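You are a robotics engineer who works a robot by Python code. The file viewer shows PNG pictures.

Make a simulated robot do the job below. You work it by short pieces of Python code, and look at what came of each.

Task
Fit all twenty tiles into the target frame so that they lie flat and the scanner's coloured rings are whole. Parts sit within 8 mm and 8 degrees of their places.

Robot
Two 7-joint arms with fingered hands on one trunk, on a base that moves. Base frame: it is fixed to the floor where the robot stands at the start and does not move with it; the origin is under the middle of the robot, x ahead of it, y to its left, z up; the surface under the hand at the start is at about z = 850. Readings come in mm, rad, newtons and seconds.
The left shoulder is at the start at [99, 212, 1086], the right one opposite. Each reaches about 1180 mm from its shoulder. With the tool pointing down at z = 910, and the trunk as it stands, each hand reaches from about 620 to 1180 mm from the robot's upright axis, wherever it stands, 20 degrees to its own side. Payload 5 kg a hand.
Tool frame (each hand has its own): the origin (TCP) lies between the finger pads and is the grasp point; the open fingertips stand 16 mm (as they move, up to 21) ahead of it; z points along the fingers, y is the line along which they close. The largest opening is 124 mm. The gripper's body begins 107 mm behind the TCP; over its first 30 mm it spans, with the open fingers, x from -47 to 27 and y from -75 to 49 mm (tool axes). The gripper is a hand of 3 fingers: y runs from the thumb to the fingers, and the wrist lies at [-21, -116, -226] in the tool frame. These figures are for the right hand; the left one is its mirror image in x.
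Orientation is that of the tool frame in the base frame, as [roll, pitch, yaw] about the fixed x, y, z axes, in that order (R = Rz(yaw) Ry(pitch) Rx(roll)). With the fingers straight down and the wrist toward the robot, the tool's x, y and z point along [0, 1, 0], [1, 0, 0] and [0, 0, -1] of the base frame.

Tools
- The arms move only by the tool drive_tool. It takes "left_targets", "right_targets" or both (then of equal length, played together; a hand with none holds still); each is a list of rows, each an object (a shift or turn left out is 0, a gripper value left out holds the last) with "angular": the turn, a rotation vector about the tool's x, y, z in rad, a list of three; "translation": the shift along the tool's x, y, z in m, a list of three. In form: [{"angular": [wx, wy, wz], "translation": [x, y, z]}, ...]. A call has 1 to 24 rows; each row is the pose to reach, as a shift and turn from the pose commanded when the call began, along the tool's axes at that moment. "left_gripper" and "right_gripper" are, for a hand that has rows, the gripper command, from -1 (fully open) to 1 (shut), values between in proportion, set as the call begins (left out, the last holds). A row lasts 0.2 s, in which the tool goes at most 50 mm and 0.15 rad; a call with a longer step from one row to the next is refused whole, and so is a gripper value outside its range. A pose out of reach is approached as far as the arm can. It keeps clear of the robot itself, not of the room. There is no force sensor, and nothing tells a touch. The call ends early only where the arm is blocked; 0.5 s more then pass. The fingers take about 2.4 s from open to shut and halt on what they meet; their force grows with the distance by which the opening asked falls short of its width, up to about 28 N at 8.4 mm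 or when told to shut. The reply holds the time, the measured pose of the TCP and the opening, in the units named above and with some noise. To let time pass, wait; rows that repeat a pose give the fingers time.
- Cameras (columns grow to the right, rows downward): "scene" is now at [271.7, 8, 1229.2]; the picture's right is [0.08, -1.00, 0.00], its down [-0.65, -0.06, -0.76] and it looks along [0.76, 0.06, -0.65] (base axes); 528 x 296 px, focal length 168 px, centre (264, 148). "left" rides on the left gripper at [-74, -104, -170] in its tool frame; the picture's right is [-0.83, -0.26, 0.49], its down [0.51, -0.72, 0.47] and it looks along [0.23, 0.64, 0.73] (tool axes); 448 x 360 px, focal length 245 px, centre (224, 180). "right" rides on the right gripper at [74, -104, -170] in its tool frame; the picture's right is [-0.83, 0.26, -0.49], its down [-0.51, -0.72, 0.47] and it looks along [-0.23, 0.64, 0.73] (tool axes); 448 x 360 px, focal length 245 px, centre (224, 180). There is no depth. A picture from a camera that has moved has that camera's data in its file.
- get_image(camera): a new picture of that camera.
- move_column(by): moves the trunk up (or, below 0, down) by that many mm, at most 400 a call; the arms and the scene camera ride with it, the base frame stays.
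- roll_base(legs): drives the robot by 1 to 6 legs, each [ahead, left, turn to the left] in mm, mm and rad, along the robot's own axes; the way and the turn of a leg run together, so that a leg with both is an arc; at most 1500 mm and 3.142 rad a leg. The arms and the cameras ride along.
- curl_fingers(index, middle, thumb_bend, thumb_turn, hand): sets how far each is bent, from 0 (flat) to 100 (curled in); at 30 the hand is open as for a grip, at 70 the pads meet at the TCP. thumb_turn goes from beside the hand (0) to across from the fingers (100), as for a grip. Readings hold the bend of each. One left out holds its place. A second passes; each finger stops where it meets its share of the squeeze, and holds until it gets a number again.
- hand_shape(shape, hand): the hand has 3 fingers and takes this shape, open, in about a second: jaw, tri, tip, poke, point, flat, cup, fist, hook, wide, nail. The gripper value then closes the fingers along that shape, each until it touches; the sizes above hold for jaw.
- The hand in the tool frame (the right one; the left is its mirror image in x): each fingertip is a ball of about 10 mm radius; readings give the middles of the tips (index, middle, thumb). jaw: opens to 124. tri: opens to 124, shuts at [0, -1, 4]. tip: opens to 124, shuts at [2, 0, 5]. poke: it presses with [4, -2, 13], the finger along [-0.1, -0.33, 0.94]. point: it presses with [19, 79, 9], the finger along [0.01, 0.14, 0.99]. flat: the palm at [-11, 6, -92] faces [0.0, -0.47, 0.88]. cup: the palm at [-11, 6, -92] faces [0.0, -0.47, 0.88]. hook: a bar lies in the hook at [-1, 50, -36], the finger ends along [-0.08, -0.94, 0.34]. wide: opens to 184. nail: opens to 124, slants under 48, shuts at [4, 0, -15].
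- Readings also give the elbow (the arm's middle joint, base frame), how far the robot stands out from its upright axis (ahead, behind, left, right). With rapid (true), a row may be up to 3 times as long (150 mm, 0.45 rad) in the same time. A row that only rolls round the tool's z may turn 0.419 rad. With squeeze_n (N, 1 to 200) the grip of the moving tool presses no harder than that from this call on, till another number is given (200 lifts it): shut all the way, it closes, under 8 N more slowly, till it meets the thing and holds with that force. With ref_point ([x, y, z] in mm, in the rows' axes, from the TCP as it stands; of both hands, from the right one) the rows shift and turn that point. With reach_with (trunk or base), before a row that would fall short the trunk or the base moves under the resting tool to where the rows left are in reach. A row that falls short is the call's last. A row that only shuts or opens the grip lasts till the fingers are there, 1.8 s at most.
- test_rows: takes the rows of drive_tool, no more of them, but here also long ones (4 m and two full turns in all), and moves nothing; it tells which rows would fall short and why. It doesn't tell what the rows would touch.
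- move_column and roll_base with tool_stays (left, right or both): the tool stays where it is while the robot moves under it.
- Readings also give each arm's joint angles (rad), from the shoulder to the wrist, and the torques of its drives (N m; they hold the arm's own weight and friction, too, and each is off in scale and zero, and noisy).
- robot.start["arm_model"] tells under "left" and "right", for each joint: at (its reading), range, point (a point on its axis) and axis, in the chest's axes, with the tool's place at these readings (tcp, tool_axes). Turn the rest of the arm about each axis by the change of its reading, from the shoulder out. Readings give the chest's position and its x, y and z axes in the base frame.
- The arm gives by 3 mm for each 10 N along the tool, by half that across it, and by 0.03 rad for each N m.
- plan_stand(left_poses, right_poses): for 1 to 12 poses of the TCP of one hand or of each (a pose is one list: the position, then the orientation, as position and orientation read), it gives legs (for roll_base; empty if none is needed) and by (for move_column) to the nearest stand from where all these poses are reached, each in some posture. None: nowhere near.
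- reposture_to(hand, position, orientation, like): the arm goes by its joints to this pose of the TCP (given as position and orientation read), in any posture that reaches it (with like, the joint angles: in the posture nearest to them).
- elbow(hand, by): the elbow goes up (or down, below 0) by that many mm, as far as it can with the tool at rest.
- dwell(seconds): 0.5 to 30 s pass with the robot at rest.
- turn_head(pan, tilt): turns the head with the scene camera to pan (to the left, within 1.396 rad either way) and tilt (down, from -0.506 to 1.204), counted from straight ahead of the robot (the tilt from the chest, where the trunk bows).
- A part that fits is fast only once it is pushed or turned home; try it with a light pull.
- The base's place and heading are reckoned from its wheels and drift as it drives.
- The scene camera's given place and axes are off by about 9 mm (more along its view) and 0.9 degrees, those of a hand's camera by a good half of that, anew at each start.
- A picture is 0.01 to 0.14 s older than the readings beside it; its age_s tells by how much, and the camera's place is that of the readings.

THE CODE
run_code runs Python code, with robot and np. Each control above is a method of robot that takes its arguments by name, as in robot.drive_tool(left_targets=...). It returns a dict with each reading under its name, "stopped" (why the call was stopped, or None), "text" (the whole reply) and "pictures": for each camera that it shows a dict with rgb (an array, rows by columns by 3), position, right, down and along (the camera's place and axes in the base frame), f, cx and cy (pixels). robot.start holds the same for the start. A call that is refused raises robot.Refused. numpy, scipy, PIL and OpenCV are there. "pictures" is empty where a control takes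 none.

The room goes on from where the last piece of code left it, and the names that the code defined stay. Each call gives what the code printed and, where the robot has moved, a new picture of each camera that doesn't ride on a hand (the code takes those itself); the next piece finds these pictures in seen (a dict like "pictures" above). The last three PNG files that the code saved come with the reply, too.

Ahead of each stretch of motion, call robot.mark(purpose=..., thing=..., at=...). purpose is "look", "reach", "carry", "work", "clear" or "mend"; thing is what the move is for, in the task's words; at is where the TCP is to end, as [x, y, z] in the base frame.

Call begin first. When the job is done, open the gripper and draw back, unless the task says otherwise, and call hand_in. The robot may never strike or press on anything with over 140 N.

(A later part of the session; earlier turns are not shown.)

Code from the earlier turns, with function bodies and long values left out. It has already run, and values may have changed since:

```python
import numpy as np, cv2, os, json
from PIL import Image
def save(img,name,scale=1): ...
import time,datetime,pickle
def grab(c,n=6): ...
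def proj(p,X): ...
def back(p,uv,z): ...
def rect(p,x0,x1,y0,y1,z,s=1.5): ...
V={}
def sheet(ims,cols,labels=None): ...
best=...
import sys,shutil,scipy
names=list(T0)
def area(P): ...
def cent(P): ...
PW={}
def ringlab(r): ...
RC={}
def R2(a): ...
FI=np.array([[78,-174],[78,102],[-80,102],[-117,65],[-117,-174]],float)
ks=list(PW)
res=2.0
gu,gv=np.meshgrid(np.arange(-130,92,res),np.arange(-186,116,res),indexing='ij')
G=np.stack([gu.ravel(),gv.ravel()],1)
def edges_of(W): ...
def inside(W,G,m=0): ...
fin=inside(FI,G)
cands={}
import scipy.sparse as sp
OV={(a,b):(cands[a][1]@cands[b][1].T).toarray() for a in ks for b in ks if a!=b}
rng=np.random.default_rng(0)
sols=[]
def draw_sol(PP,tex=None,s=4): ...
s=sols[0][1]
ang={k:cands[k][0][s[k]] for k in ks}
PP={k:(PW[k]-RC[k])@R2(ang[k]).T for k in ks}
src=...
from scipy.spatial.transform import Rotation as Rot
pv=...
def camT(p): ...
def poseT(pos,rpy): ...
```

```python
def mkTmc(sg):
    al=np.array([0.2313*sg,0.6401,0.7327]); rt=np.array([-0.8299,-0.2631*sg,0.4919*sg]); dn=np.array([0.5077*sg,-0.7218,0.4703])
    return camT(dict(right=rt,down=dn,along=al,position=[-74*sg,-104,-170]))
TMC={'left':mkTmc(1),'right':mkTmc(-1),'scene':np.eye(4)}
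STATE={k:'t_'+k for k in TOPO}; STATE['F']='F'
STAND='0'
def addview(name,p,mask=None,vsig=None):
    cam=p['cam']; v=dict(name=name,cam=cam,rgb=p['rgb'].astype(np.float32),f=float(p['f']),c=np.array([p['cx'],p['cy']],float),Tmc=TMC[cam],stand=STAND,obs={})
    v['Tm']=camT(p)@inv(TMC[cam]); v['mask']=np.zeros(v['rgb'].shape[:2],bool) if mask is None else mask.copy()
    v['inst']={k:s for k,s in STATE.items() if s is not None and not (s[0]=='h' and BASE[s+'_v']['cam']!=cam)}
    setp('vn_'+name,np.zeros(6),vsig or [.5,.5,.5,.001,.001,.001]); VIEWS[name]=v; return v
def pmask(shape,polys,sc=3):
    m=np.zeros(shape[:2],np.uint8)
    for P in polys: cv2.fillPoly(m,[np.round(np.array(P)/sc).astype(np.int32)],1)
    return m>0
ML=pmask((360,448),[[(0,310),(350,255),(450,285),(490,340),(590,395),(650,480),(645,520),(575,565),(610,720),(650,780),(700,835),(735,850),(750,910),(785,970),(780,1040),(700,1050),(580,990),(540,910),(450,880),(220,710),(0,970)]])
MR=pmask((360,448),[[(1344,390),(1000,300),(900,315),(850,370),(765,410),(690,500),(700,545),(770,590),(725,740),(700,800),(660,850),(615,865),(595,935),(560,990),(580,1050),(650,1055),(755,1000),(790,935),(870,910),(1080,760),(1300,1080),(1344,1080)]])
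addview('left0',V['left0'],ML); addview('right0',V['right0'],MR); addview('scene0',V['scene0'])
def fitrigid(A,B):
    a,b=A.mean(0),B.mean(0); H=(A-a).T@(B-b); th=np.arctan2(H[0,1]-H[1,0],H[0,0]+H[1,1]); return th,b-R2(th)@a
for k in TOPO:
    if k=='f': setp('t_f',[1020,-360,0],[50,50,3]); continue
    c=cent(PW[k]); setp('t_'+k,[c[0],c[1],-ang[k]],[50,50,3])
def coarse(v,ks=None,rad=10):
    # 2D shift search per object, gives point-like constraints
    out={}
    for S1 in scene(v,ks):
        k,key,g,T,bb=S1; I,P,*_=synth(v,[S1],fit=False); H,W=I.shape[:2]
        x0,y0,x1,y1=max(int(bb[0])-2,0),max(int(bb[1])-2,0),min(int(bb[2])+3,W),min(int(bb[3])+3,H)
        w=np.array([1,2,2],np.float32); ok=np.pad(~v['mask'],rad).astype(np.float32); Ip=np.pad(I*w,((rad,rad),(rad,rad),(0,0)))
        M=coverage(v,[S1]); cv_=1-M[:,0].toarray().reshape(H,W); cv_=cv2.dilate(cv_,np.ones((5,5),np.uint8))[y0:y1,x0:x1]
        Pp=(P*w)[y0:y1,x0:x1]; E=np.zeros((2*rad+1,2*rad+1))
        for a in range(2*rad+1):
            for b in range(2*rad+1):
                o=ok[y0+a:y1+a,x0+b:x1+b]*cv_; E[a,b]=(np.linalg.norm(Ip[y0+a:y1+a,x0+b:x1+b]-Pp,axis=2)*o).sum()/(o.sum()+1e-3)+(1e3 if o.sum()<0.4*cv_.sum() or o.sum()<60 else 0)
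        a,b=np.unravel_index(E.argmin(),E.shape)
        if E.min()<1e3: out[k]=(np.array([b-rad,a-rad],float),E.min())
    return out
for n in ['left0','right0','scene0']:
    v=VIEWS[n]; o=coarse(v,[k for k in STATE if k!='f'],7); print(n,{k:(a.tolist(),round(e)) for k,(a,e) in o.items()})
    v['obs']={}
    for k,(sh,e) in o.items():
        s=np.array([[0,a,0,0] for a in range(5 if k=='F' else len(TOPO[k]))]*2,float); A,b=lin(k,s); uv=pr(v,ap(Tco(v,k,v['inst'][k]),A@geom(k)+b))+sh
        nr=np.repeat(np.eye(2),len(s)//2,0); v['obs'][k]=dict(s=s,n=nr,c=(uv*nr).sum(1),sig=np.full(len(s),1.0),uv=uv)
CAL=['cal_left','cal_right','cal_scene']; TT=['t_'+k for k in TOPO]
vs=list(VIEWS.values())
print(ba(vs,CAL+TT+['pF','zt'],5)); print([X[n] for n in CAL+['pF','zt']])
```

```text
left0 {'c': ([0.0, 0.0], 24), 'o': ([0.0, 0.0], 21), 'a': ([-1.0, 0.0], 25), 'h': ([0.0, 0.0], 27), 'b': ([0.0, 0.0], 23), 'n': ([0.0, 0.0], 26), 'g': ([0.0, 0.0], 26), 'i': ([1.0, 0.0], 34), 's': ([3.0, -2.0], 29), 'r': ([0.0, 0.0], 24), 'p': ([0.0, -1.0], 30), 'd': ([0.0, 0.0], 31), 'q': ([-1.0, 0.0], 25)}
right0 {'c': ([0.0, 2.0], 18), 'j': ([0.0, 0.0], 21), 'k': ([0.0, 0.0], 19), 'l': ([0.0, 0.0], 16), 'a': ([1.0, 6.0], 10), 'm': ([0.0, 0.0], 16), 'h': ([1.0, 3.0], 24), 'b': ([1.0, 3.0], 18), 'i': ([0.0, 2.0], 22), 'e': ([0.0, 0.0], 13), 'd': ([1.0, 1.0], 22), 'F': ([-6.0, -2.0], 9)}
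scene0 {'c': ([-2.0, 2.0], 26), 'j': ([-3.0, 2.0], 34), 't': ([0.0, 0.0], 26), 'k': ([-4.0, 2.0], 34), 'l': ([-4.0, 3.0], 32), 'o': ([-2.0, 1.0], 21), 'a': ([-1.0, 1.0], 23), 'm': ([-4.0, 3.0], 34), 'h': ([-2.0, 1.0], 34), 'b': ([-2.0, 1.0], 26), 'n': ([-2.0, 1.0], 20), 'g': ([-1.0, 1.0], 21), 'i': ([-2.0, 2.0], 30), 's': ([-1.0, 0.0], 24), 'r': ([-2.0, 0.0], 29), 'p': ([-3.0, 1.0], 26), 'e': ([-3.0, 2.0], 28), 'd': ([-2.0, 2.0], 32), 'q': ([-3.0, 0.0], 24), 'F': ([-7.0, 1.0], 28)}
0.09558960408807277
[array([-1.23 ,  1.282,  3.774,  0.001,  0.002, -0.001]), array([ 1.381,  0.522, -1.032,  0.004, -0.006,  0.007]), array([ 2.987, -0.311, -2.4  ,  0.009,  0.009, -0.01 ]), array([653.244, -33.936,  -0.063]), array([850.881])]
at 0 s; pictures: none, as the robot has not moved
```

```python
v=VIEWS['scene0']; res_=[]
for a in np.radians(np.arange(0,360,15)):
    X['t_f'][:]=[1020,-368,a]; o=coarse(v,['f'],6); res_.append((o['f'][1],a,o['f'][0]))
res_.sort(key=lambda x:x[0]); print(res_[:4])
e,a,sh=res_[0]; Tc=Tcam(v); uv=pr(v,ap(inv(Tc),np.array([1020,-368,859.])))+sh
def backv(v,uv,z):
    Tc=Tcam(v); d=Tc[:3,:3]@np.r_[(np.array(uv,float)-v['c'])/foc(v),1]; return Tc[:3,3]+d*(z-Tc[2,3])/d[2]
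X['t_f'][:]=np.r_[backv(v,uv,859)[:2],a]; PR['t_f']=(X['t_f'].copy(),np.array([50,50,3.]))
SH=list(pv)+['fr','gap','rim','fh','th','knob','lw','rad']+['kn_'+k for k in TOPO]
t0=time.time()
for it,bl in enumerate([1.2,1.2,0.8,0.8,0.5,0.5,0,0,0,0]):
    for v in vs: measure(v,bl)
    print(bl,ba(vs,CAL+TT+['pF','zt']+(SH if it>1 else []),2),[round(np.sqrt(np.mean(np.concatenate([o['d'] for o in v['obs'].values()])**2)),2) for v in vs],round(time.time()-t0))
def rep(ns):
    for n in ns: print(n,X[n])
rep(CAL+['pF','zt','fr','gap','rim','fh','th','knob','lw','rad'])
def cmp(v,name,box=None,sc=3):
    a=np.clip(v['rgb'],0,255).astype(np.uint8); b=v['syn'].copy(); b[v['mask']]=a[v['mask']]//2; d=np.clip(128+2*(a.astype(int)-b),0,255).astype(np.uint8)
    if box: x0,y0,x1,y1=box; a,b,d=[i[y0:y1,x0:x1] for i in (a,b,d)]
    im=np.concatenate([a,b,d],1 if a.shape[0]>a.shape[1]*.6 else 0); Image.fromarray(im).resize((int(im.shape[1]*sc),int(im.shape[0]*sc)),Image.BICUBIC).save(name)
cmp(VIEWS['left0'],'c1.png',(210,20,448,360),2.4); cmp(VIEWS['right0'],'c2.png',(0,0,250,360),2.3); cmp(VIEWS['scene0'],'c3.png',(115,88,390,218),3.5)
```

```text
[(np.float64(25.562780380249023), np.float64(5.759586531581287), array([ 0., -2.])), (np.float64(27.00031852722168), np.float64(5.497787143782138), array([ 0., -2.])), (np.float64(30.14556884765625), np.float64(6.021385919380437), array([ 0., -2.])), (np.float64(30.42265510559082), np.float64(5.235987755982989), array([ 1., -1.]))]
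1.2 0.6404801504027964 [np.float64(0.69), np.float64(0.78), np.float64(0.69)] 3
1.2 0.6155528457196705 [np.float64(0.7), np.float64(0.71), np.float64(0.58)] 4
0.8 0.36001667846345403 [np.float64(0.65), np.float64(0.6), np.float64(0.56)] 6
0.8 0.35138646131186674 [np.float64(0.45), np.float64(0.38), np.float64(0.4)] 8
0.5 0.3659843454732097 [np.float64(0.42), np.float64(0.37), np.float64(0.36)] 10
0.5 0.3591570863885335 [np.float64(0.35), np.float64(0.32), np.float64(0.35)] 12
0 0.3197480258146048 [np.float64(0.28), np.float64(0.31), np.float64(0.28)] 14
0 0.3075927811239635 [np.float64(0.28), np.float64(0.31), np.float64(0.27)] 16
0 0.30608036589394455 [np.float64(0.27), np.float64(0.3), np.float64(0.28)] 18
0 0.30413797184552577 [np.float64(0.28), np.float64(0.31), np.float64(0.28)] 20
cal_left [-0.576  2.709  2.226  0.005  0.005 -0.001]
cal_right [ 2.24  -2.187 -0.487 -0.001 -0.008  0.007]
cal_scene [ 4.357  2.371 -1.961  0.014  0.008 -0.01 ]
pF [652.958 -32.2    -0.072]
zt [849.86]
fr [  76.418 -117.677  101.964 -173.006   35.525   36.445]
gap [0.288 0.57 ]
rim [24.175 24.499]
fh [16.044  4.383]
th [11.602]
knob [ 6.759 17.852]
lw [0.84]
rad [ 17.031  35.784  51.553  69.509  85.368 103.182 118.374 136.913 151.831 170.266 185.234 203.713 219.015]
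at 0 s; pictures: c1.png, c2.png, c3.png
```

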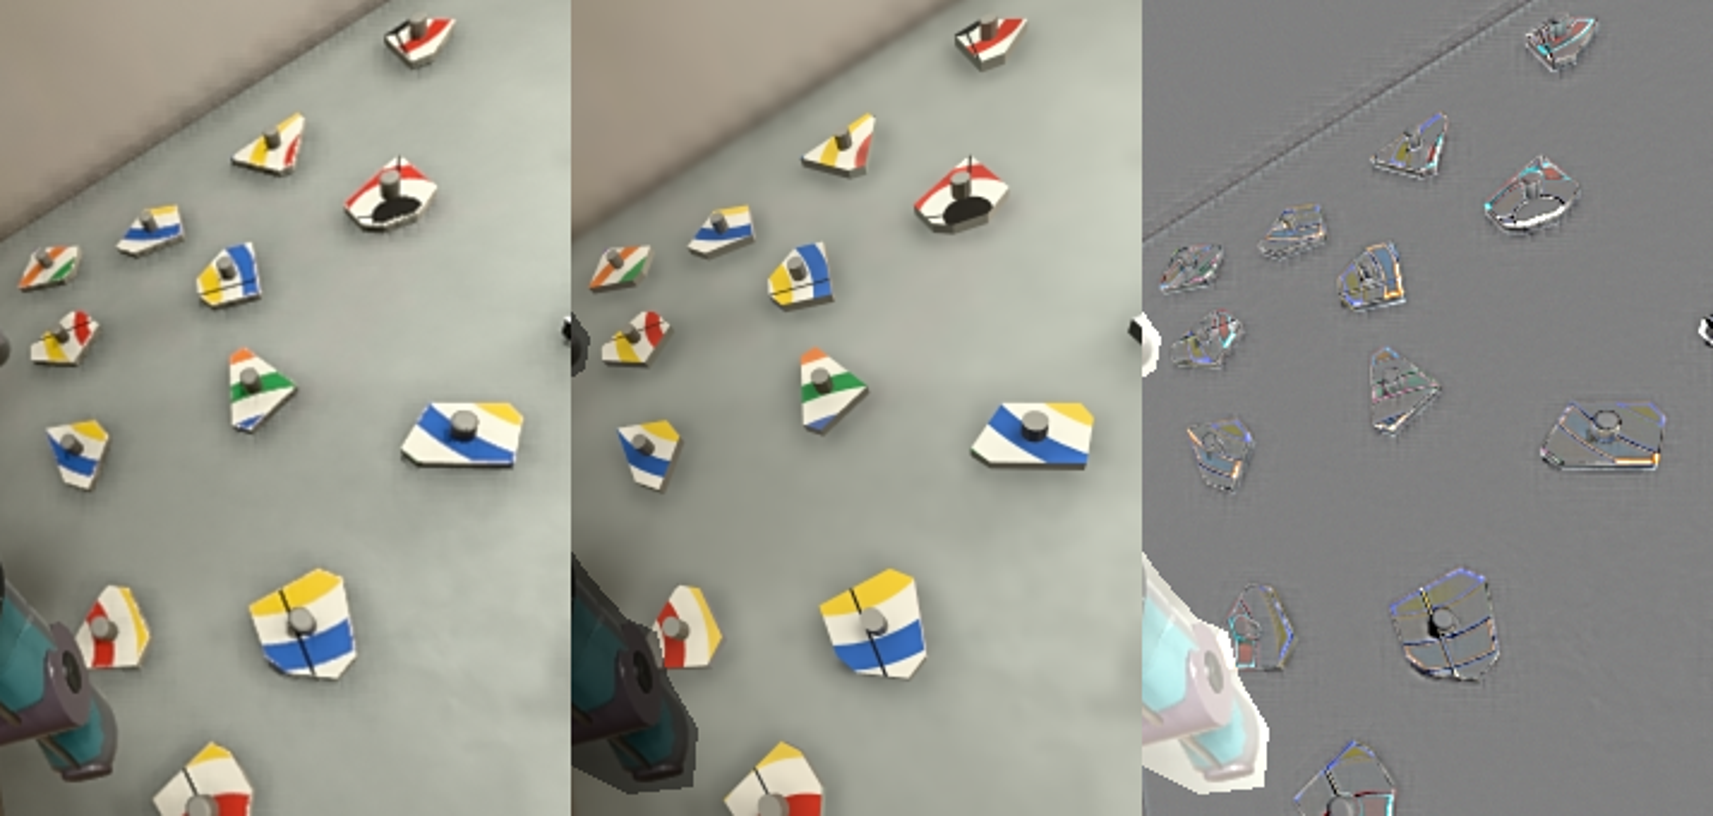

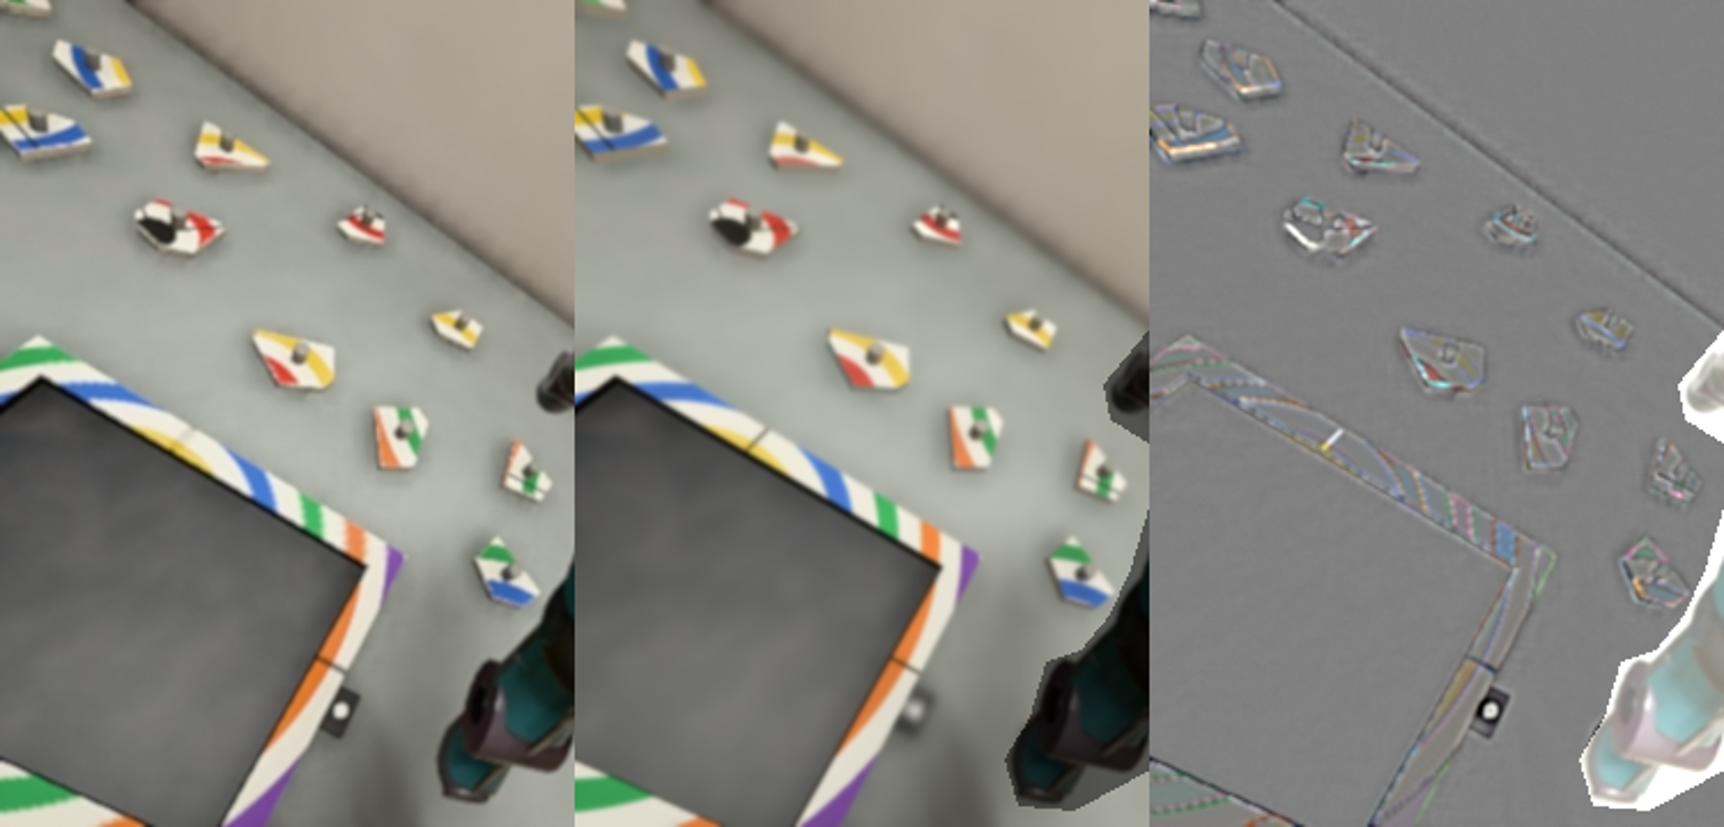

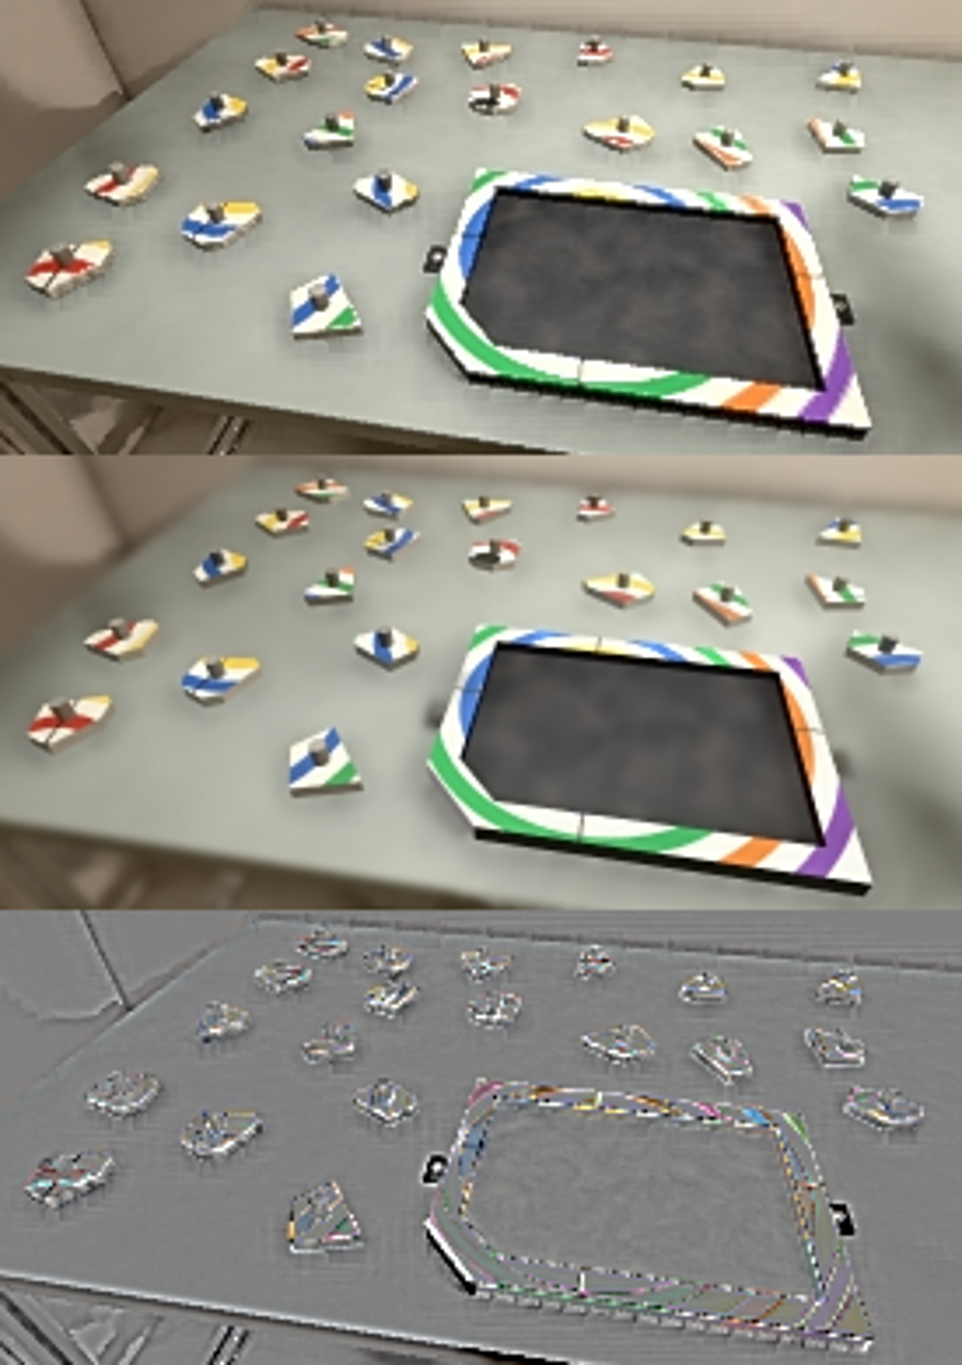

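```python
AM=robot.start['arm_model']
CH=np.eye(4); CH[:3,:3]=np.array(robot.start['chest axes']).T; CH[:3,3]=robot.start['chest position']
def fkb(h,Q):
    am=AM[h]; Q=np.atleast_2d(Q); N=len(Q); R=np.tile(np.eye(3),(N,1,1)); t=np.zeros((N,3)); A=[];Pp=[]
    for i in range(7):
        a=np.array(am['axis'][i]); a=a/np.linalg.norm(a); p=np.array(am['point'][i]); A.append(R@a); Pp.append(R@p+t)
        K=np.array([[0,-a[2],a[1]],[a[2],0,-a[0]],[-a[1],a[0],0]]); d=(Q[:,i]-am['at'][i])[:,None,None]
        Ri=np.eye(3)+np.sin(d)*K+(1-np.cos(d))*(K@K); t=t+np.einsum('nij,nj->ni',R,p-Ri@p); R=R@Ri
    return R@np.array(am['tool_axes']).T,R@np.array(am['tcp'])+t,np.stack(A,1),np.stack(Pp,1)
def ikb(h,Rt,pt,Q0,ch,iters=60,mar=0.04):
    Rt=ch[:3,:3].T@Rt; pt=(pt-ch[:3,3])@ch[:3,:3]; rg=np.array(AM[h]['range']); lo,hi=rg[:,0]+mar,rg[:,1]-mar; Q=np.clip(Q0.copy(),lo,hi)
    for it in range(iters):
        R,p,A,Pp=fkb(h,Q); e=np.c_[(pt-p)/400,Rot.from_matrix(Rt@R.transpose(0,2,1)).as_rotvec()]
        J=np.concatenate([np.cross(A,p[:,None]-Pp)/400,A],2).transpose(0,2,1)
        for rep_ in range(2):
            dq=np.einsum('nji,nj->ni',J,np.linalg.solve(J@J.transpose(0,2,1)+1e-3*np.eye(6),e[...,None])[...,0])
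            J=J*(~(((Q<=lo)&(dq<0))|((Q>=hi)&(dq>0))))[:,None]
        Q=np.clip(Q+dq/np.maximum(1,np.abs(dq).max(1)/0.25)[:,None],lo,hi)
    return Q,np.linalg.norm(e,axis=1),Pp@ch[:3,:3].T+ch[:3,3]
def Rdown(psi): return Rot.from_euler('xyz',[np.pi,0,np.pi/2+psi]).as_matrix()
PSIS=np.radians(np.arange(-180,181,10))
def yawranges(h,pts,ch,z=885):
    pts=np.c_[pts,np.full(len(pts),z)]; N=len(pts); ok=np.zeros((N,len(PSIS)),bool); i0=len(PSIS)//2
    Q0,e,_=ikb(h,np.tile(Rdown(0),(N,1,1)),pts,np.tile(AM[h]['at'],(N,1)),ch)
    for sg in (1,-1):
        Q=Q0.copy()
        for i in range(i0,len(PSIS) if sg>0 else -1,sg):
            Q,e,Pp=ikb(h,np.tile(Rdown(PSIS[i]),(N,1,1)),pts,Q,ch,25); ok[:,i]=(e<2e-3)&(Pp[:,3,2]>930)
    return ok
def wrap(a): return (a+np.pi)%(2*np.pi)-np.pi
def knobw(k,key): return ap(Tobj(k,key),np.r_[knob(k),0])
def targetw(k): return ap(Tframe(),np.r_[knob(k),0])
for k in names: print(k,knobw(k,'t_'+k)[:2].round(),targetw(k)[:2].round(),'turn',round(np.degrees(wrap(X['pF'][2]-X['t_'+k][2]))),X['kn_'+k].round(1))
pts=np.array([knobw(k,'t_'+k)[:2] for k in names]+[targetw(k)[:2] for k in 'fkban'+'s'])
lab=names+['F'+k for k in 'fkban'+'s']
oL=yawranges('left',pts,CH); oR=yawranges('right',pts,CH)
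for l,a,b in zip(lab,oL,oR): print(l.ljust(3),''.join('#' if x else ('|' if i%9==0 else '.') for i,x in enumerate(a)),''.join('#' if x else ('|' if i%9==0 else '.') for i,x in enumerate(b)))
```

```text
a [1092.  369.] [ 550. -169.] turn -144 [-0.9 -0.5]
b [1049.  258.] [563.  19.] turn 12 [ 0.2 -0.1]
c [1054.  119.] [711.   2.] turn -5 [0.9 0. ]
d [1073.  -38.] [619. -44.] turn 17 [1.  0.5]
e [1011. -186.] [589. -78.] turn -139 [-0.6 -0.9]
f [1036. -375.] [698.  48.] turn 33 [0.3 0.5]
g [983. 387.] [649.  32.] turn 12 [0.8 0.5]
h [942. 227.] [559. -39.] turn -72 [ 0.8 -0.6]
i [927.  88.] [675. -29.] turn 32 [ 0.7 -0. ]
j [863. -69.] [703. -77.] turn -26 [ 1.  -0.6]
k [ 846. -185.] [ 684. -184.] turn 146 [-0.3  0.6]
l [ 880. -319.] [ 630. -181.] turn 172 [-1.   0.7]
m [ 768. -330.] [ 548. -103.] turn -156 [-1.1  1. ]
n [861. 417.] [601.  53.] turn -4 [0.7 0.5]
o [830. 264.] [ 597. -165.] turn -99 [-0.1 -0.3]
p [727. 175.] [ 595. -120.] turn 129 [-0.3  0.5]
q [711. 444.] [611.  -4.] turn -117 [-0.1 -0.6]
r [664. 321.] [ 652. -128.] turn 94 [ 0.3 -0.2]
s [597. 423.] [648. -80.] turn -102 [ 0.6 -0.5]
t [571. 187.] [ 701. -139.] turn 50 [0.8 0.6]
a   |........|......#########..|........| |........|........|........|........|
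b   |........|..###############|........| |........|........|........|........|
c   |........|..##############.|........| |........|.....######......|........|
d   |........|....########.....|........| |........|...########......|........|
e   |........|..##########.....|........| |.......#############......|........|
f   |........|........|........|........| |........##########........|........|
g   |........|.#######|....#######......| |........|........|........|........|
h   |......#######....|.....########....| |........|...##########....|........|
i   |....########.....|....########.....| |........##############....|........|
j   |.##########......|..##########.....| #######################....|........|
k   |...###########..###########........| ######################.....|........|
l   |........#############.....|........| |.###################......|........|
m   |...####################...|........| #####################......|........|
n   |...########......|.....###########.| |........|........|#####...|........|
o   #########|........|....##########...| |........|.#############...|........|
p   #####....|........|..##########.....| #########################..|........|
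q   ########.|........|.....#########...| |........|........########.|........|
r   ######...|........|...#########.....| ##.......|.###############.|..##....|
s   #######..|........|....########.....| |........|.......##########|........|
t   ####.....|........|...#####|........| ###########################|........|
Ff  ####.....|........|.##########......| #########################..|........|
Fk  ##############################......| #######################....|........|
Fb  ##########################.|........| ##########################.|........|
Fa  ###########################|........| ##############....|...##...|........|
Fn  #######..####.....|#######.|........| ##########################.|........|
Fs  #############################.......| ########################...|........|
at 0 s; pictures: none, as the robot has not moved
```

```python
v=VIEWS['scene0']
e1=backv(v,(566/3,268/3),850); e2=backv(v,(1278/3,326/3),850); print('table back edge',e1,e2,'front',backv(v,(195/3,553/3),850),backv(v,(1500/3,765/3),850))
Tc=Tcam(v)
for uv in [(322/3,85/3),(450/3,345/3),(345/3,835/3)]:
    d=Tc[:3,:3]@np.r_[(np.array(uv)-v['c'])/foc(v),1]; nn=np.array([-(e2-e1)[1],(e2-e1)[0],0]); t=((e1-Tc[:3,3])@nn)/(d@nn); print(Tc[:3,3]+t*d, backv(v,uv,0))
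print(backv(VIEWS['left0'],(417/3,900/3),0),backv(VIEWS['left0'],(417/3,1070/3),0))
CMD={h:poseT(robot.start[h+'_position'],robot.start[h+'_orientation']) for h in ['left','right']}
def TP(x,y,z,psi):
    T=np.eye(4); T[:3,:3]=Rdown(psi); T[:3,3]=[x,y,z]; return T
def rowsof(T0_,Ts):
    out=[]
    for T in Ts:
        D=inv(T0_)@T; out.append({'translation':(D[:3,3]/1000).tolist(),'angular':Rot.from_matrix(D[:3,:3]).as_rotvec().tolist()})
    return out
t0=time.time()
for k,p0 in [('a',60),('a',20),('s',50),('n',0)]:
    a=knobw(k,'t_'+k); b=targetw(k); dl=wrap(X['pF'][2]-X['t_'+k][2]); p0=np.radians(p0)
    Ts=[TP(a[0],a[1],930,p0),TP(a[0],a[1],880,p0),TP(*((a+b)/2)[:2],930,p0+dl/2),TP(b[0],b[1],920,p0+dl),TP(b[0],b[1],880,p0+dl)]
    r=robot.test_rows(left_targets=rowsof(CMD['left'],Ts)); print(k,r['text'],time.time()-t0)
print(r.keys())
```

```text
table back edge [1217.784  530.191  850.   ] [1108.921 -744.826  850.   ] front [510.976 567.322 850.   ] [ 431.96  -467.547  850.   ]
[1248.616  891.306 1137.244] [13431.798 11934.451     0.   ]
[1247.791  881.648  641.667] [2317.655 1841.659    0.   ]
[ 1759.099  6870.177 -8381.886] [459.547 881.298   0.   ]
[1197.881 1533.866    0.   ] [ 886.96  1551.219    0.   ]
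a every row is in reach
left fingertips at the last pose, as now bent (base frame): [[549.0, -240.0, 877.0], [573.0, -238.0, 876.0], [542.0, -97.0, 879.0]] 0.25810885429382324
a every row is in reach
left fingertips at the last pose, as now bent (base frame): [[503.0, -223.0, 877.0], [524.0, -237.0, 876.0], [590.0, -109.0, 879.0]] 0.4591856002807617
s every row is in reach
left fingertips at the last pose, as now bent (base frame): [[685.0, -142.0, 877.0], [705.0, -126.0, 876.0], [603.0, -24.0, 879.0]] 0.7816660404205322
n every row is in reach
left fingertips at the last pose, as now bent (base frame): [[672.0, 39.0, 877.0], [673.0, 64.0, 876.0], [530.0, 57.0, 879.0]] 0.9956119060516357
dict_keys(['stopped', 'text', 'every row is in reach', 'left fingertips at the last pose, as now bent (base frame)', 'pictures'])
at 0 s; pictures: scene
```

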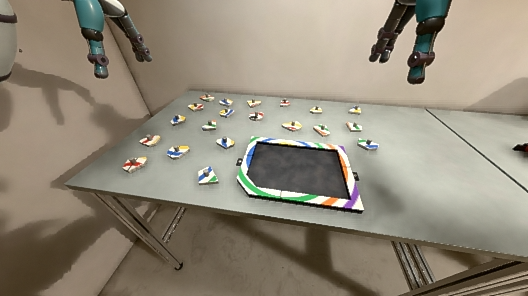

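```python
def delta(k): return wrap(X['pF'][2]-X['t_'+k][2])
def testpp(h,k,p0,dl):
    a=knobw(k,'t_'+k); b=targetw(k)
    Ts=[TP(a[0],a[1],930,p0),TP(a[0],a[1],878,p0),TP(*((a+b)/2)[:2],930,p0+dl/2),TP(b[0],b[1],920,p0+dl),TP(b[0],b[1],880,p0+dl)]
    r=robot.test_rows(**{h+'_targets':rowsof(CMD[h],Ts)}); return r['text']
txt={}
for k in names:
    for h in ['left','right']:
        y=knobw(k,'t_'+k)[1]
        if (h=='left' and y<-200) or (h=='right' and y>200): continue
        s=''
        for p0 in range(-150,151,20):
            t=testpp(h,k,np.radians(p0),delta(k)); txt[(k,h,p0)]=t; s+=(f'{p0:5d}' if t.startswith('every') else '    .')
        print(k,h[0],f'{np.degrees(delta(k)):5.0f}',s)
print(txt[('a','left',-90)]); print(txt[('s','left',130)]); print(txt[('f','right',70)])
```

```text
a l  -144     .    .    .    .    .    .    .  -10   10   30   50    .    .    .    .    .
b l    12     .    .    .    .    .  -50  -30  -10   10   30   50   70    .    .    .    .
c l    -5     .    .    .    .    .  -50  -30  -10   10   30   50   70    .    .    .    .
c r    -5     .    .    .    .    .    .  -30  -10   10    .    .    .    .    .    .    .
d l    17     .    .    .    .    .    .  -30  -10   10   30    .    .    .    .    .    .
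d r    17     .    .    .    .    .  -50  -30  -10   10    .    .    .    .    .    .    .
e l  -139     .    .    .    .    .    .  -30  -10   10   30    .    .    .    .    .    .
e r  -139     .    .    .    .    .    .  -30  -10   10    .    .    .    .    .    .    .
f r    33     .    .    .  -90  -70  -50  -30  -10    .    .    .    .    .    .    .    .
g l    12     .    .    .    .  -70  -50  -30  -10   10   30   50   70   90    .    .    .
h l   -72     .    .    .  -90  -70  -50  -30  -10   10   30   50   70   90  110  130    .
i l    32     . -130 -110  -90  -70  -50  -30  -10   10   30   50   70   90    .    .    .
i r    32     .    .    .  -90  -70  -50  -30  -10   10   30    .    .    .    .    .    .
j l   -26  -150 -130 -110  -90  -70  -50  -30  -10   10   30   50    .    .    .    .    .
j r   -26  -150 -130 -110  -90  -70  -50  -30  -10   10   30    .    .    .    .    .    .
k l   146     .    .    .    .    .    .    .    .    .    .    .    .    .    .    .    .
k r   146  -150 -130 -110    .    .    .    .    .    .    .    .    .    .    .    .    .
l r   172  -150 -130    .    .    .    .    .    .    .    .    .    .    .    .    .    .
m r  -156     .    .    .    .    .    .    .  -10   10   30    .    .    .    .    .    .
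n l    -4     . -130 -110  -90  -70  -50  -30  -10   10   30   50   70   90    .    .    .
o l   -99     .    .    .    .    .  -50  -30  -10   10   30   50   70   90  110  130    .
p l   129  -150 -130 -110  -90  -70    .    .    .    .    .    .    .    .    .  130    .
p r   129  -150 -130 -110  -90  -70    .    .    .    .    .    .    .    .    .    .    .
q l  -117     .    .    .    .    .  -50  -30  -10   10   30   50   70   90  110  130    .
r l    94  -150 -130 -110  -90  -70    .    .    .    .    .    .    .    .    .    .    .
s l  -102     .    .    .    .  -70  -50  -30  -10   10   30   50   70   90  110    .    .
t l    50  -150 -130 -110  -90  -70  -50  -30    .    .    .    .    .    .    .    .    .
t r    50  -150 -130 -110  -90  -70  -50  -30  -10    .    .    .    .    .    .    .    .
left hand would fall short: row 1, 2, 3, 4, 5 (row 1: the arm is stretched; short by 109.0 mm and 0.367 rad; the last pose is in reach with the trunk moved by 50.0 mm; with reach_with the robot looks for a place from which the rows are in reach)
left fingertips at the last pose, as now bent (base frame): [[515.0, -106.0, 877.0], [495.0, -121.0, 876.0], [592.0, -227.0, 879.0]]
left hand would fall short: row 2 (row 2: joint 1, 7 at its end (1 is at the shoulder); short by 36.0 mm and 0.017 rad; another posture of the arm reaches the last pose; with reach_with the robot looks for a place from which the rows are in reach)
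left fingertips at the last pose, as now bent (base frame): [[715.0, -55.0, 877.0], [703.0, -33.0, 876.0], [585.0, -115.0, 879.0]]
right hand would fall short: row 1, 2, 3, 4, 5 (row 1: joint 7 at its end (1 is at the shoulder); short by 258.0 mm and 0.681 rad; another posture of the arm reaches the last pose; with reach_with the robot looks for a place from which the rows are in reach)
right fingertips at the last pose, as now bent (base frame): [[673.0, 114.0, 876.0], [698.0, 121.0, 875.0], [714.0, -23.0, 879.0]]
at 0 s; pictures: scene
```

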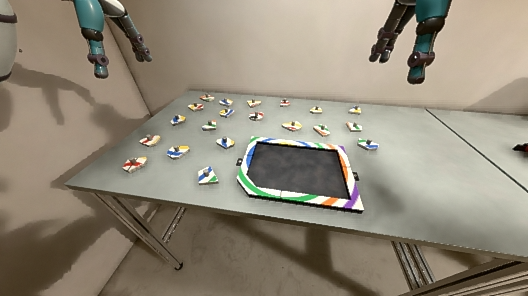

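```python
for h in ['left','right']:
    CMD[h]=VIEWS[h+'0']['Tm'].copy(); print(CMD[h][:3,3],Rot.from_matrix(CMD[h][:3,:3]).as_euler('xyz'))
    CMD[h][:3,:3]=Rdown(0)
CP={h:np.r_[CMD[h][:3,3],0.] for h in CMD}   # commanded x,y,z,psi
LAST={}
def gval(o): return 1-2*o/124.
def smoothpath(wps,vmax=46,wmax=0.14,acc=22,rad=None):
    """wps: x,y,z,psi way points; corners are rounded, speed ramps; returns rows"""
    W=np.array(wps,float); sc=np.array([1,1,1,vmax/wmax]); P=[W[0]]
    nrm=lambda d:np.maximum(np.linalg.norm(d[...,:3],axis=-1),np.abs(d[...,3])*vmax/wmax)
    for i in range(1,len(W)-1):
        a,b,c=W[i-1],W[i],W[i+1]; la,lc=nrm(b-a),nrm(c-b)
        if la<1e-6 or lc<1e-6: continue
        ra,rc=(rad[i-1] if rad else (40,40)); A=b+(a-b)*min(ra/la,.5 if i>1 else 1); C=b+(c-b)*min(rc/lc,.5 if i<len(W)-2 else 1)
        t=np.linspace(0,1,20)[:,None]; P+=list((1-t)**2*A+2*t*(1-t)*b+t*t*C)
    P=np.array(P+[W[-1]]); s=np.r_[0,np.cumsum(nrm(np.diff(P,axis=0)))]; L=s[-1]
    a0,a1=(acc,acc) if np.isscalar(acc) else acc
    for n in range(1,200):
        i=np.arange(n); st=np.minimum(np.minimum(a0*(i+.6),a1*(n-i-.4)),vmax)
        if st.sum()>=L: break
    ss=np.cumsum(st)*L/st.sum()
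    return np.stack([np.interp(ss,s,P[:,j]) for j in range(4)],1)
def drive(paths,grip=None,**kw):
    """paths: {hand: rows of x,y,z,psi}"""
    n=max(len(p) for p in paths.values()); paths={h:np.r_[p,np.repeat(p[-1:],n-len(p),0)] for h,p in paths.items()}
    nc=(n+23)//24; cuts=np.linspace(0,n,nc+1).round().astype(int)
    for a,b in zip(cuts[:-1],cuts[1:]):
        args=dict(kw)
        for h,p in paths.items():
            args[h+'_targets']=rowsof(TP(*CP[h]),[TP(*q) for q in p[a:b]])
            if grip and h in grip and a==0: args[h+'_gripper']=float(grip[h])
        r=robot.drive_tool(**args); LAST.update(r)
        for h,p in paths.items(): CP[h]=p[b-1].copy()
        if r['stopped']: print('STOPPED',r['text']); raise RuntimeError('stopped')
    for h in paths:
        e=np.array(r[h+'_position'])-CP[h][:3]; print(h,'at',CP[h][:3].round(1),round(np.degrees(CP[h][3]),1),'err',e.round(1),'open',r[h+'_opening'],'t',r['clock'])
    return r
KOFF={'left':np.array([4,2.25]),'right':np.array([-4,2.25])}
def tcp_for(h,kxy,psi): return kxy[:2]-(Rdown(psi)@np.r_[KOFF[h],0])[:2]
xy=tcp_for('left',knobw('n','t_n'),0)
robot.mark(purpose='reach',thing='tile n',at=[xy[0],xy[1],879])
p=smoothpath([CP['left'],[*xy,990,0],[*xy,925,0]],rad=[(120,50)]); print(len(p))
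r=drive({'left':p},{'left':gval(26)})
print(r['text'])
V['n_h']=grab('left',2); save(np.clip(V['n_h']['rgb'],0,255).astype(np.uint8),'v.png',3)
Tm=camT(V['n_h'])@inv(TMC['left']); print(Tm[:3,3]-CP['left'][:3],Rot.from_matrix(Tm[:3,:3]@Rdown(0).T).as_rotvec())
```

```text
[ 685.5  374.9 1117.4] [3.142 0.    1.571]
[ 648.607 -218.049 1144.971] [ 3.139 -0.     1.57 ]
8
left at [858.9 412.7 925. ] 0.0 err [-0.1  1.   1.7] open 27.7 t 2.1
clock: 2.1
left_position: [858.8, 413.7, 926.7]
left_orientation: [3.141, -0.001, 1.572]
left_opening: 27.7
left_shape: jaw
left_bend: [64.0, 62.0, 61.0, 100.0]
left_fingertips: [[-7.8, 20.0, 4.0], [15.9, 23.3, 5.1], [0.4, -21.6, 3.0]]
left_joint angles: [1.635, 0.904, -0.579, 1.625, 0.944, -1.494, 0.393]
left_joint torques: [30.92, 16.2, 12.07, 8.51, -1.08, 2.14, -0.24]
left_elbow: [378.1, 578.2, 945.8]
right_position: [648.7, -216.0, 1143.3]
right_orientation: [3.139, -0.001, 1.571]
right_opening: 123.6
right_shape: jaw
right_bend: [30.0, 30.0, 30.0, 97.0]
right_fingertips: [[9.3, 70.8, 4.0], [-16.5, 72.7, 4.7], [0.0, -71.9, 0.9]]
right_joint angles: [2.093, 0.85, -0.712, 2.105, -1.883, 1.998, -2.164]
right_joint torques: [32.37, -0.31, 12.81, -2.17, -0.86, -0.81, 0.1]
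right_elbow: [433.9, -556.2, 1077.9]
left joints allow a turn about the tool's z of: [2.094, -2.967]
trunk travel left (down, up): [-275.0, 288.0]
robot x, y, heading: [3.1, -1.5, -0.002]
stands out: [931.0, 297.0, 669.0, 651.0]
chest position: [83.5, 0.8, 1098.4]
chest axes: [[0.8075, 0.0, -0.5899], [0.0, 1.0, 0.0001], [0.5899, 0.0, 0.8075]]
head pan, tilt: [0.086, 0.71]
[0.601 1.085 2.127] [ 0.001 -0.002  0.002]
at 2 s; pictures: scene, v.png
```

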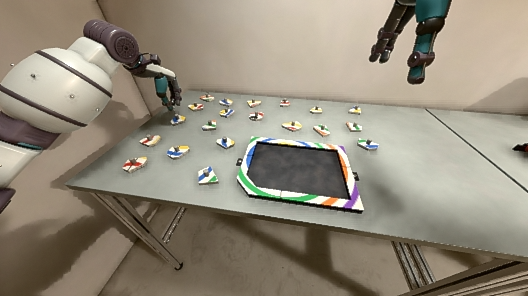

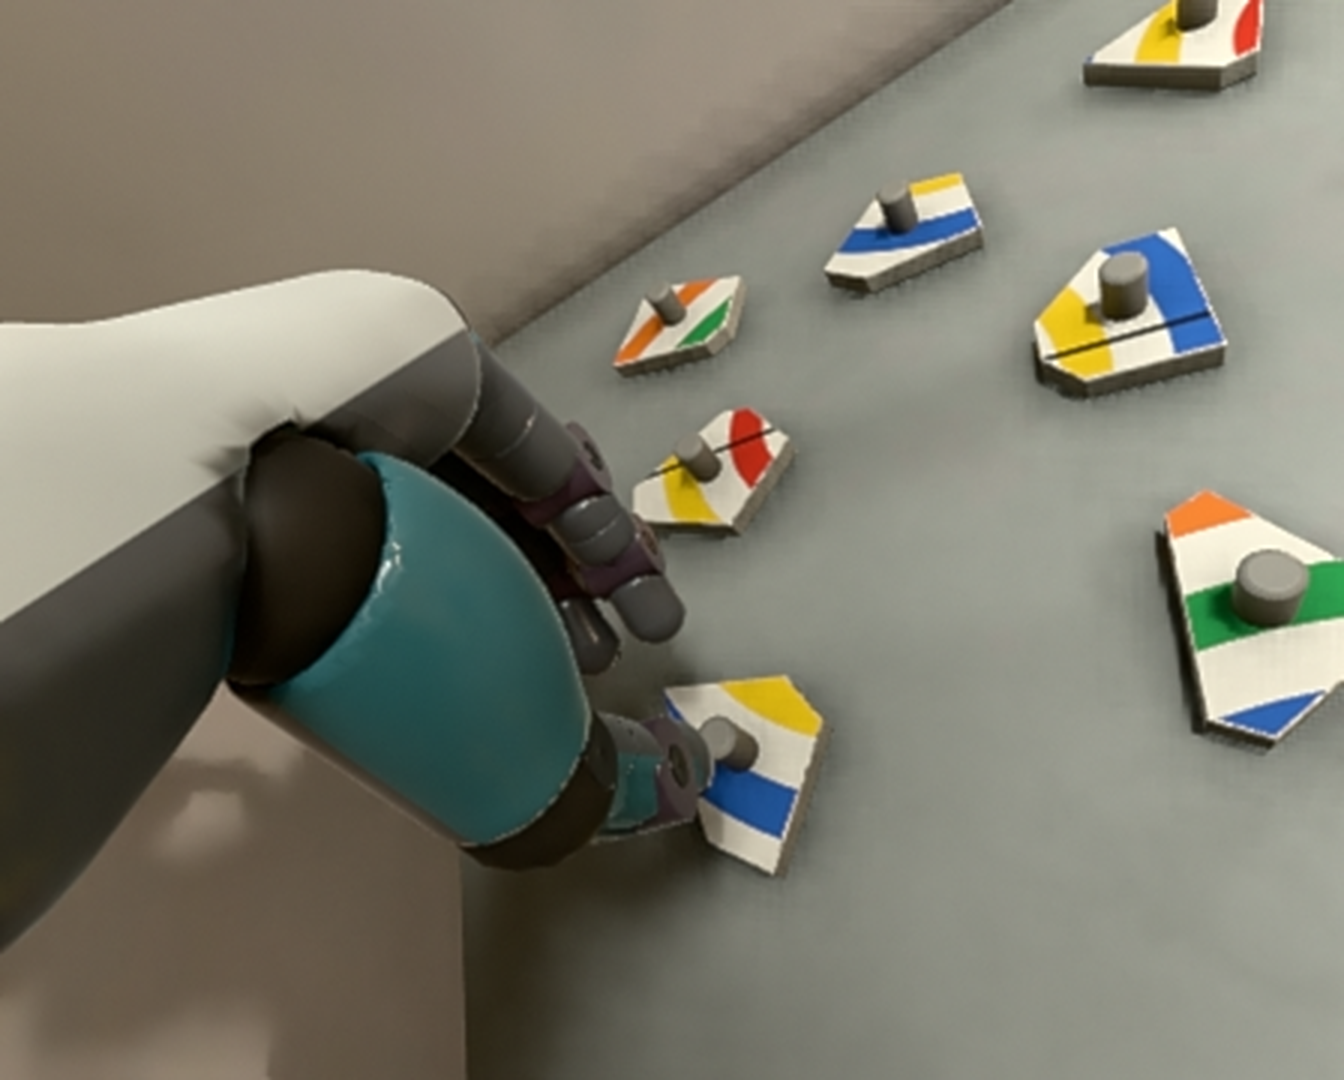

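```python
BODYL=[(0,310),(350,255),(450,285),(490,340),(590,415),(620,480),(670,540),(695,610),(680,645),(630,655),(615,680),(600,700),(680,700),(720,750),(720,790),(700,830),(610,850),(570,880),(450,870),(220,710),(0,970)]
MLo=pmask((360,448),[BODYL])
v=addview('n_h',V['n_h'],MLo)
vs=list(VIEWS.values()); VN=lambda vs:['vn_'+v['name'] for v in vs]
for bl in [1.5,1,0.5,0,0]:
    measure(v,bl); print(ba(vs,CAL+TT+['pF','zt']+VN(vs)+(SH if bl<1 else []),2))
rep(CAL+['pF','zt','fr','gap','rim','fh','th','knob','lw','rad','vn_n_h'])
a=np.clip(v['rgb'],0,255).astype(np.uint8)
Image.fromarray(np.concatenate([a[70:255,335:448],v['syn'][70:255,335:448]],1)).resize((226*7,185*7),Image.NEAREST).save('z.png')
```

```text
0.4016345875986595
0.4118924188101788
0.37047258447441284
0.35275399693411585
0.3536346750780118
cal_left [ 1.24   2.464  2.656  0.003  0.007 -0.003]
cal_right [ 0.816 -2.856 -0.279 -0.    -0.01   0.005]
cal_scene [ 4.514  0.364 -0.534  0.014  0.006 -0.011]
pF [651.629 -31.448  -0.07 ]
zt [853.585]
fr [  75.765 -116.482  101.151 -171.343   34.791   36.121]
gap [0.321 0.91 ]
rim [23.945 24.26 ]
fh [15.984  4.403]
th [11.672]
knob [ 6.764 17.981]
lw [0.925]
rad [ 17.128  35.785  51.19   69.065  84.648 102.276 117.507 135.453 150.486 168.468 183.487 201.769 216.966]
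vn_n_h [-0.025  0.284  0.875  0.001 -0.     0.   ]
at 2 s; pictures: z.png
```

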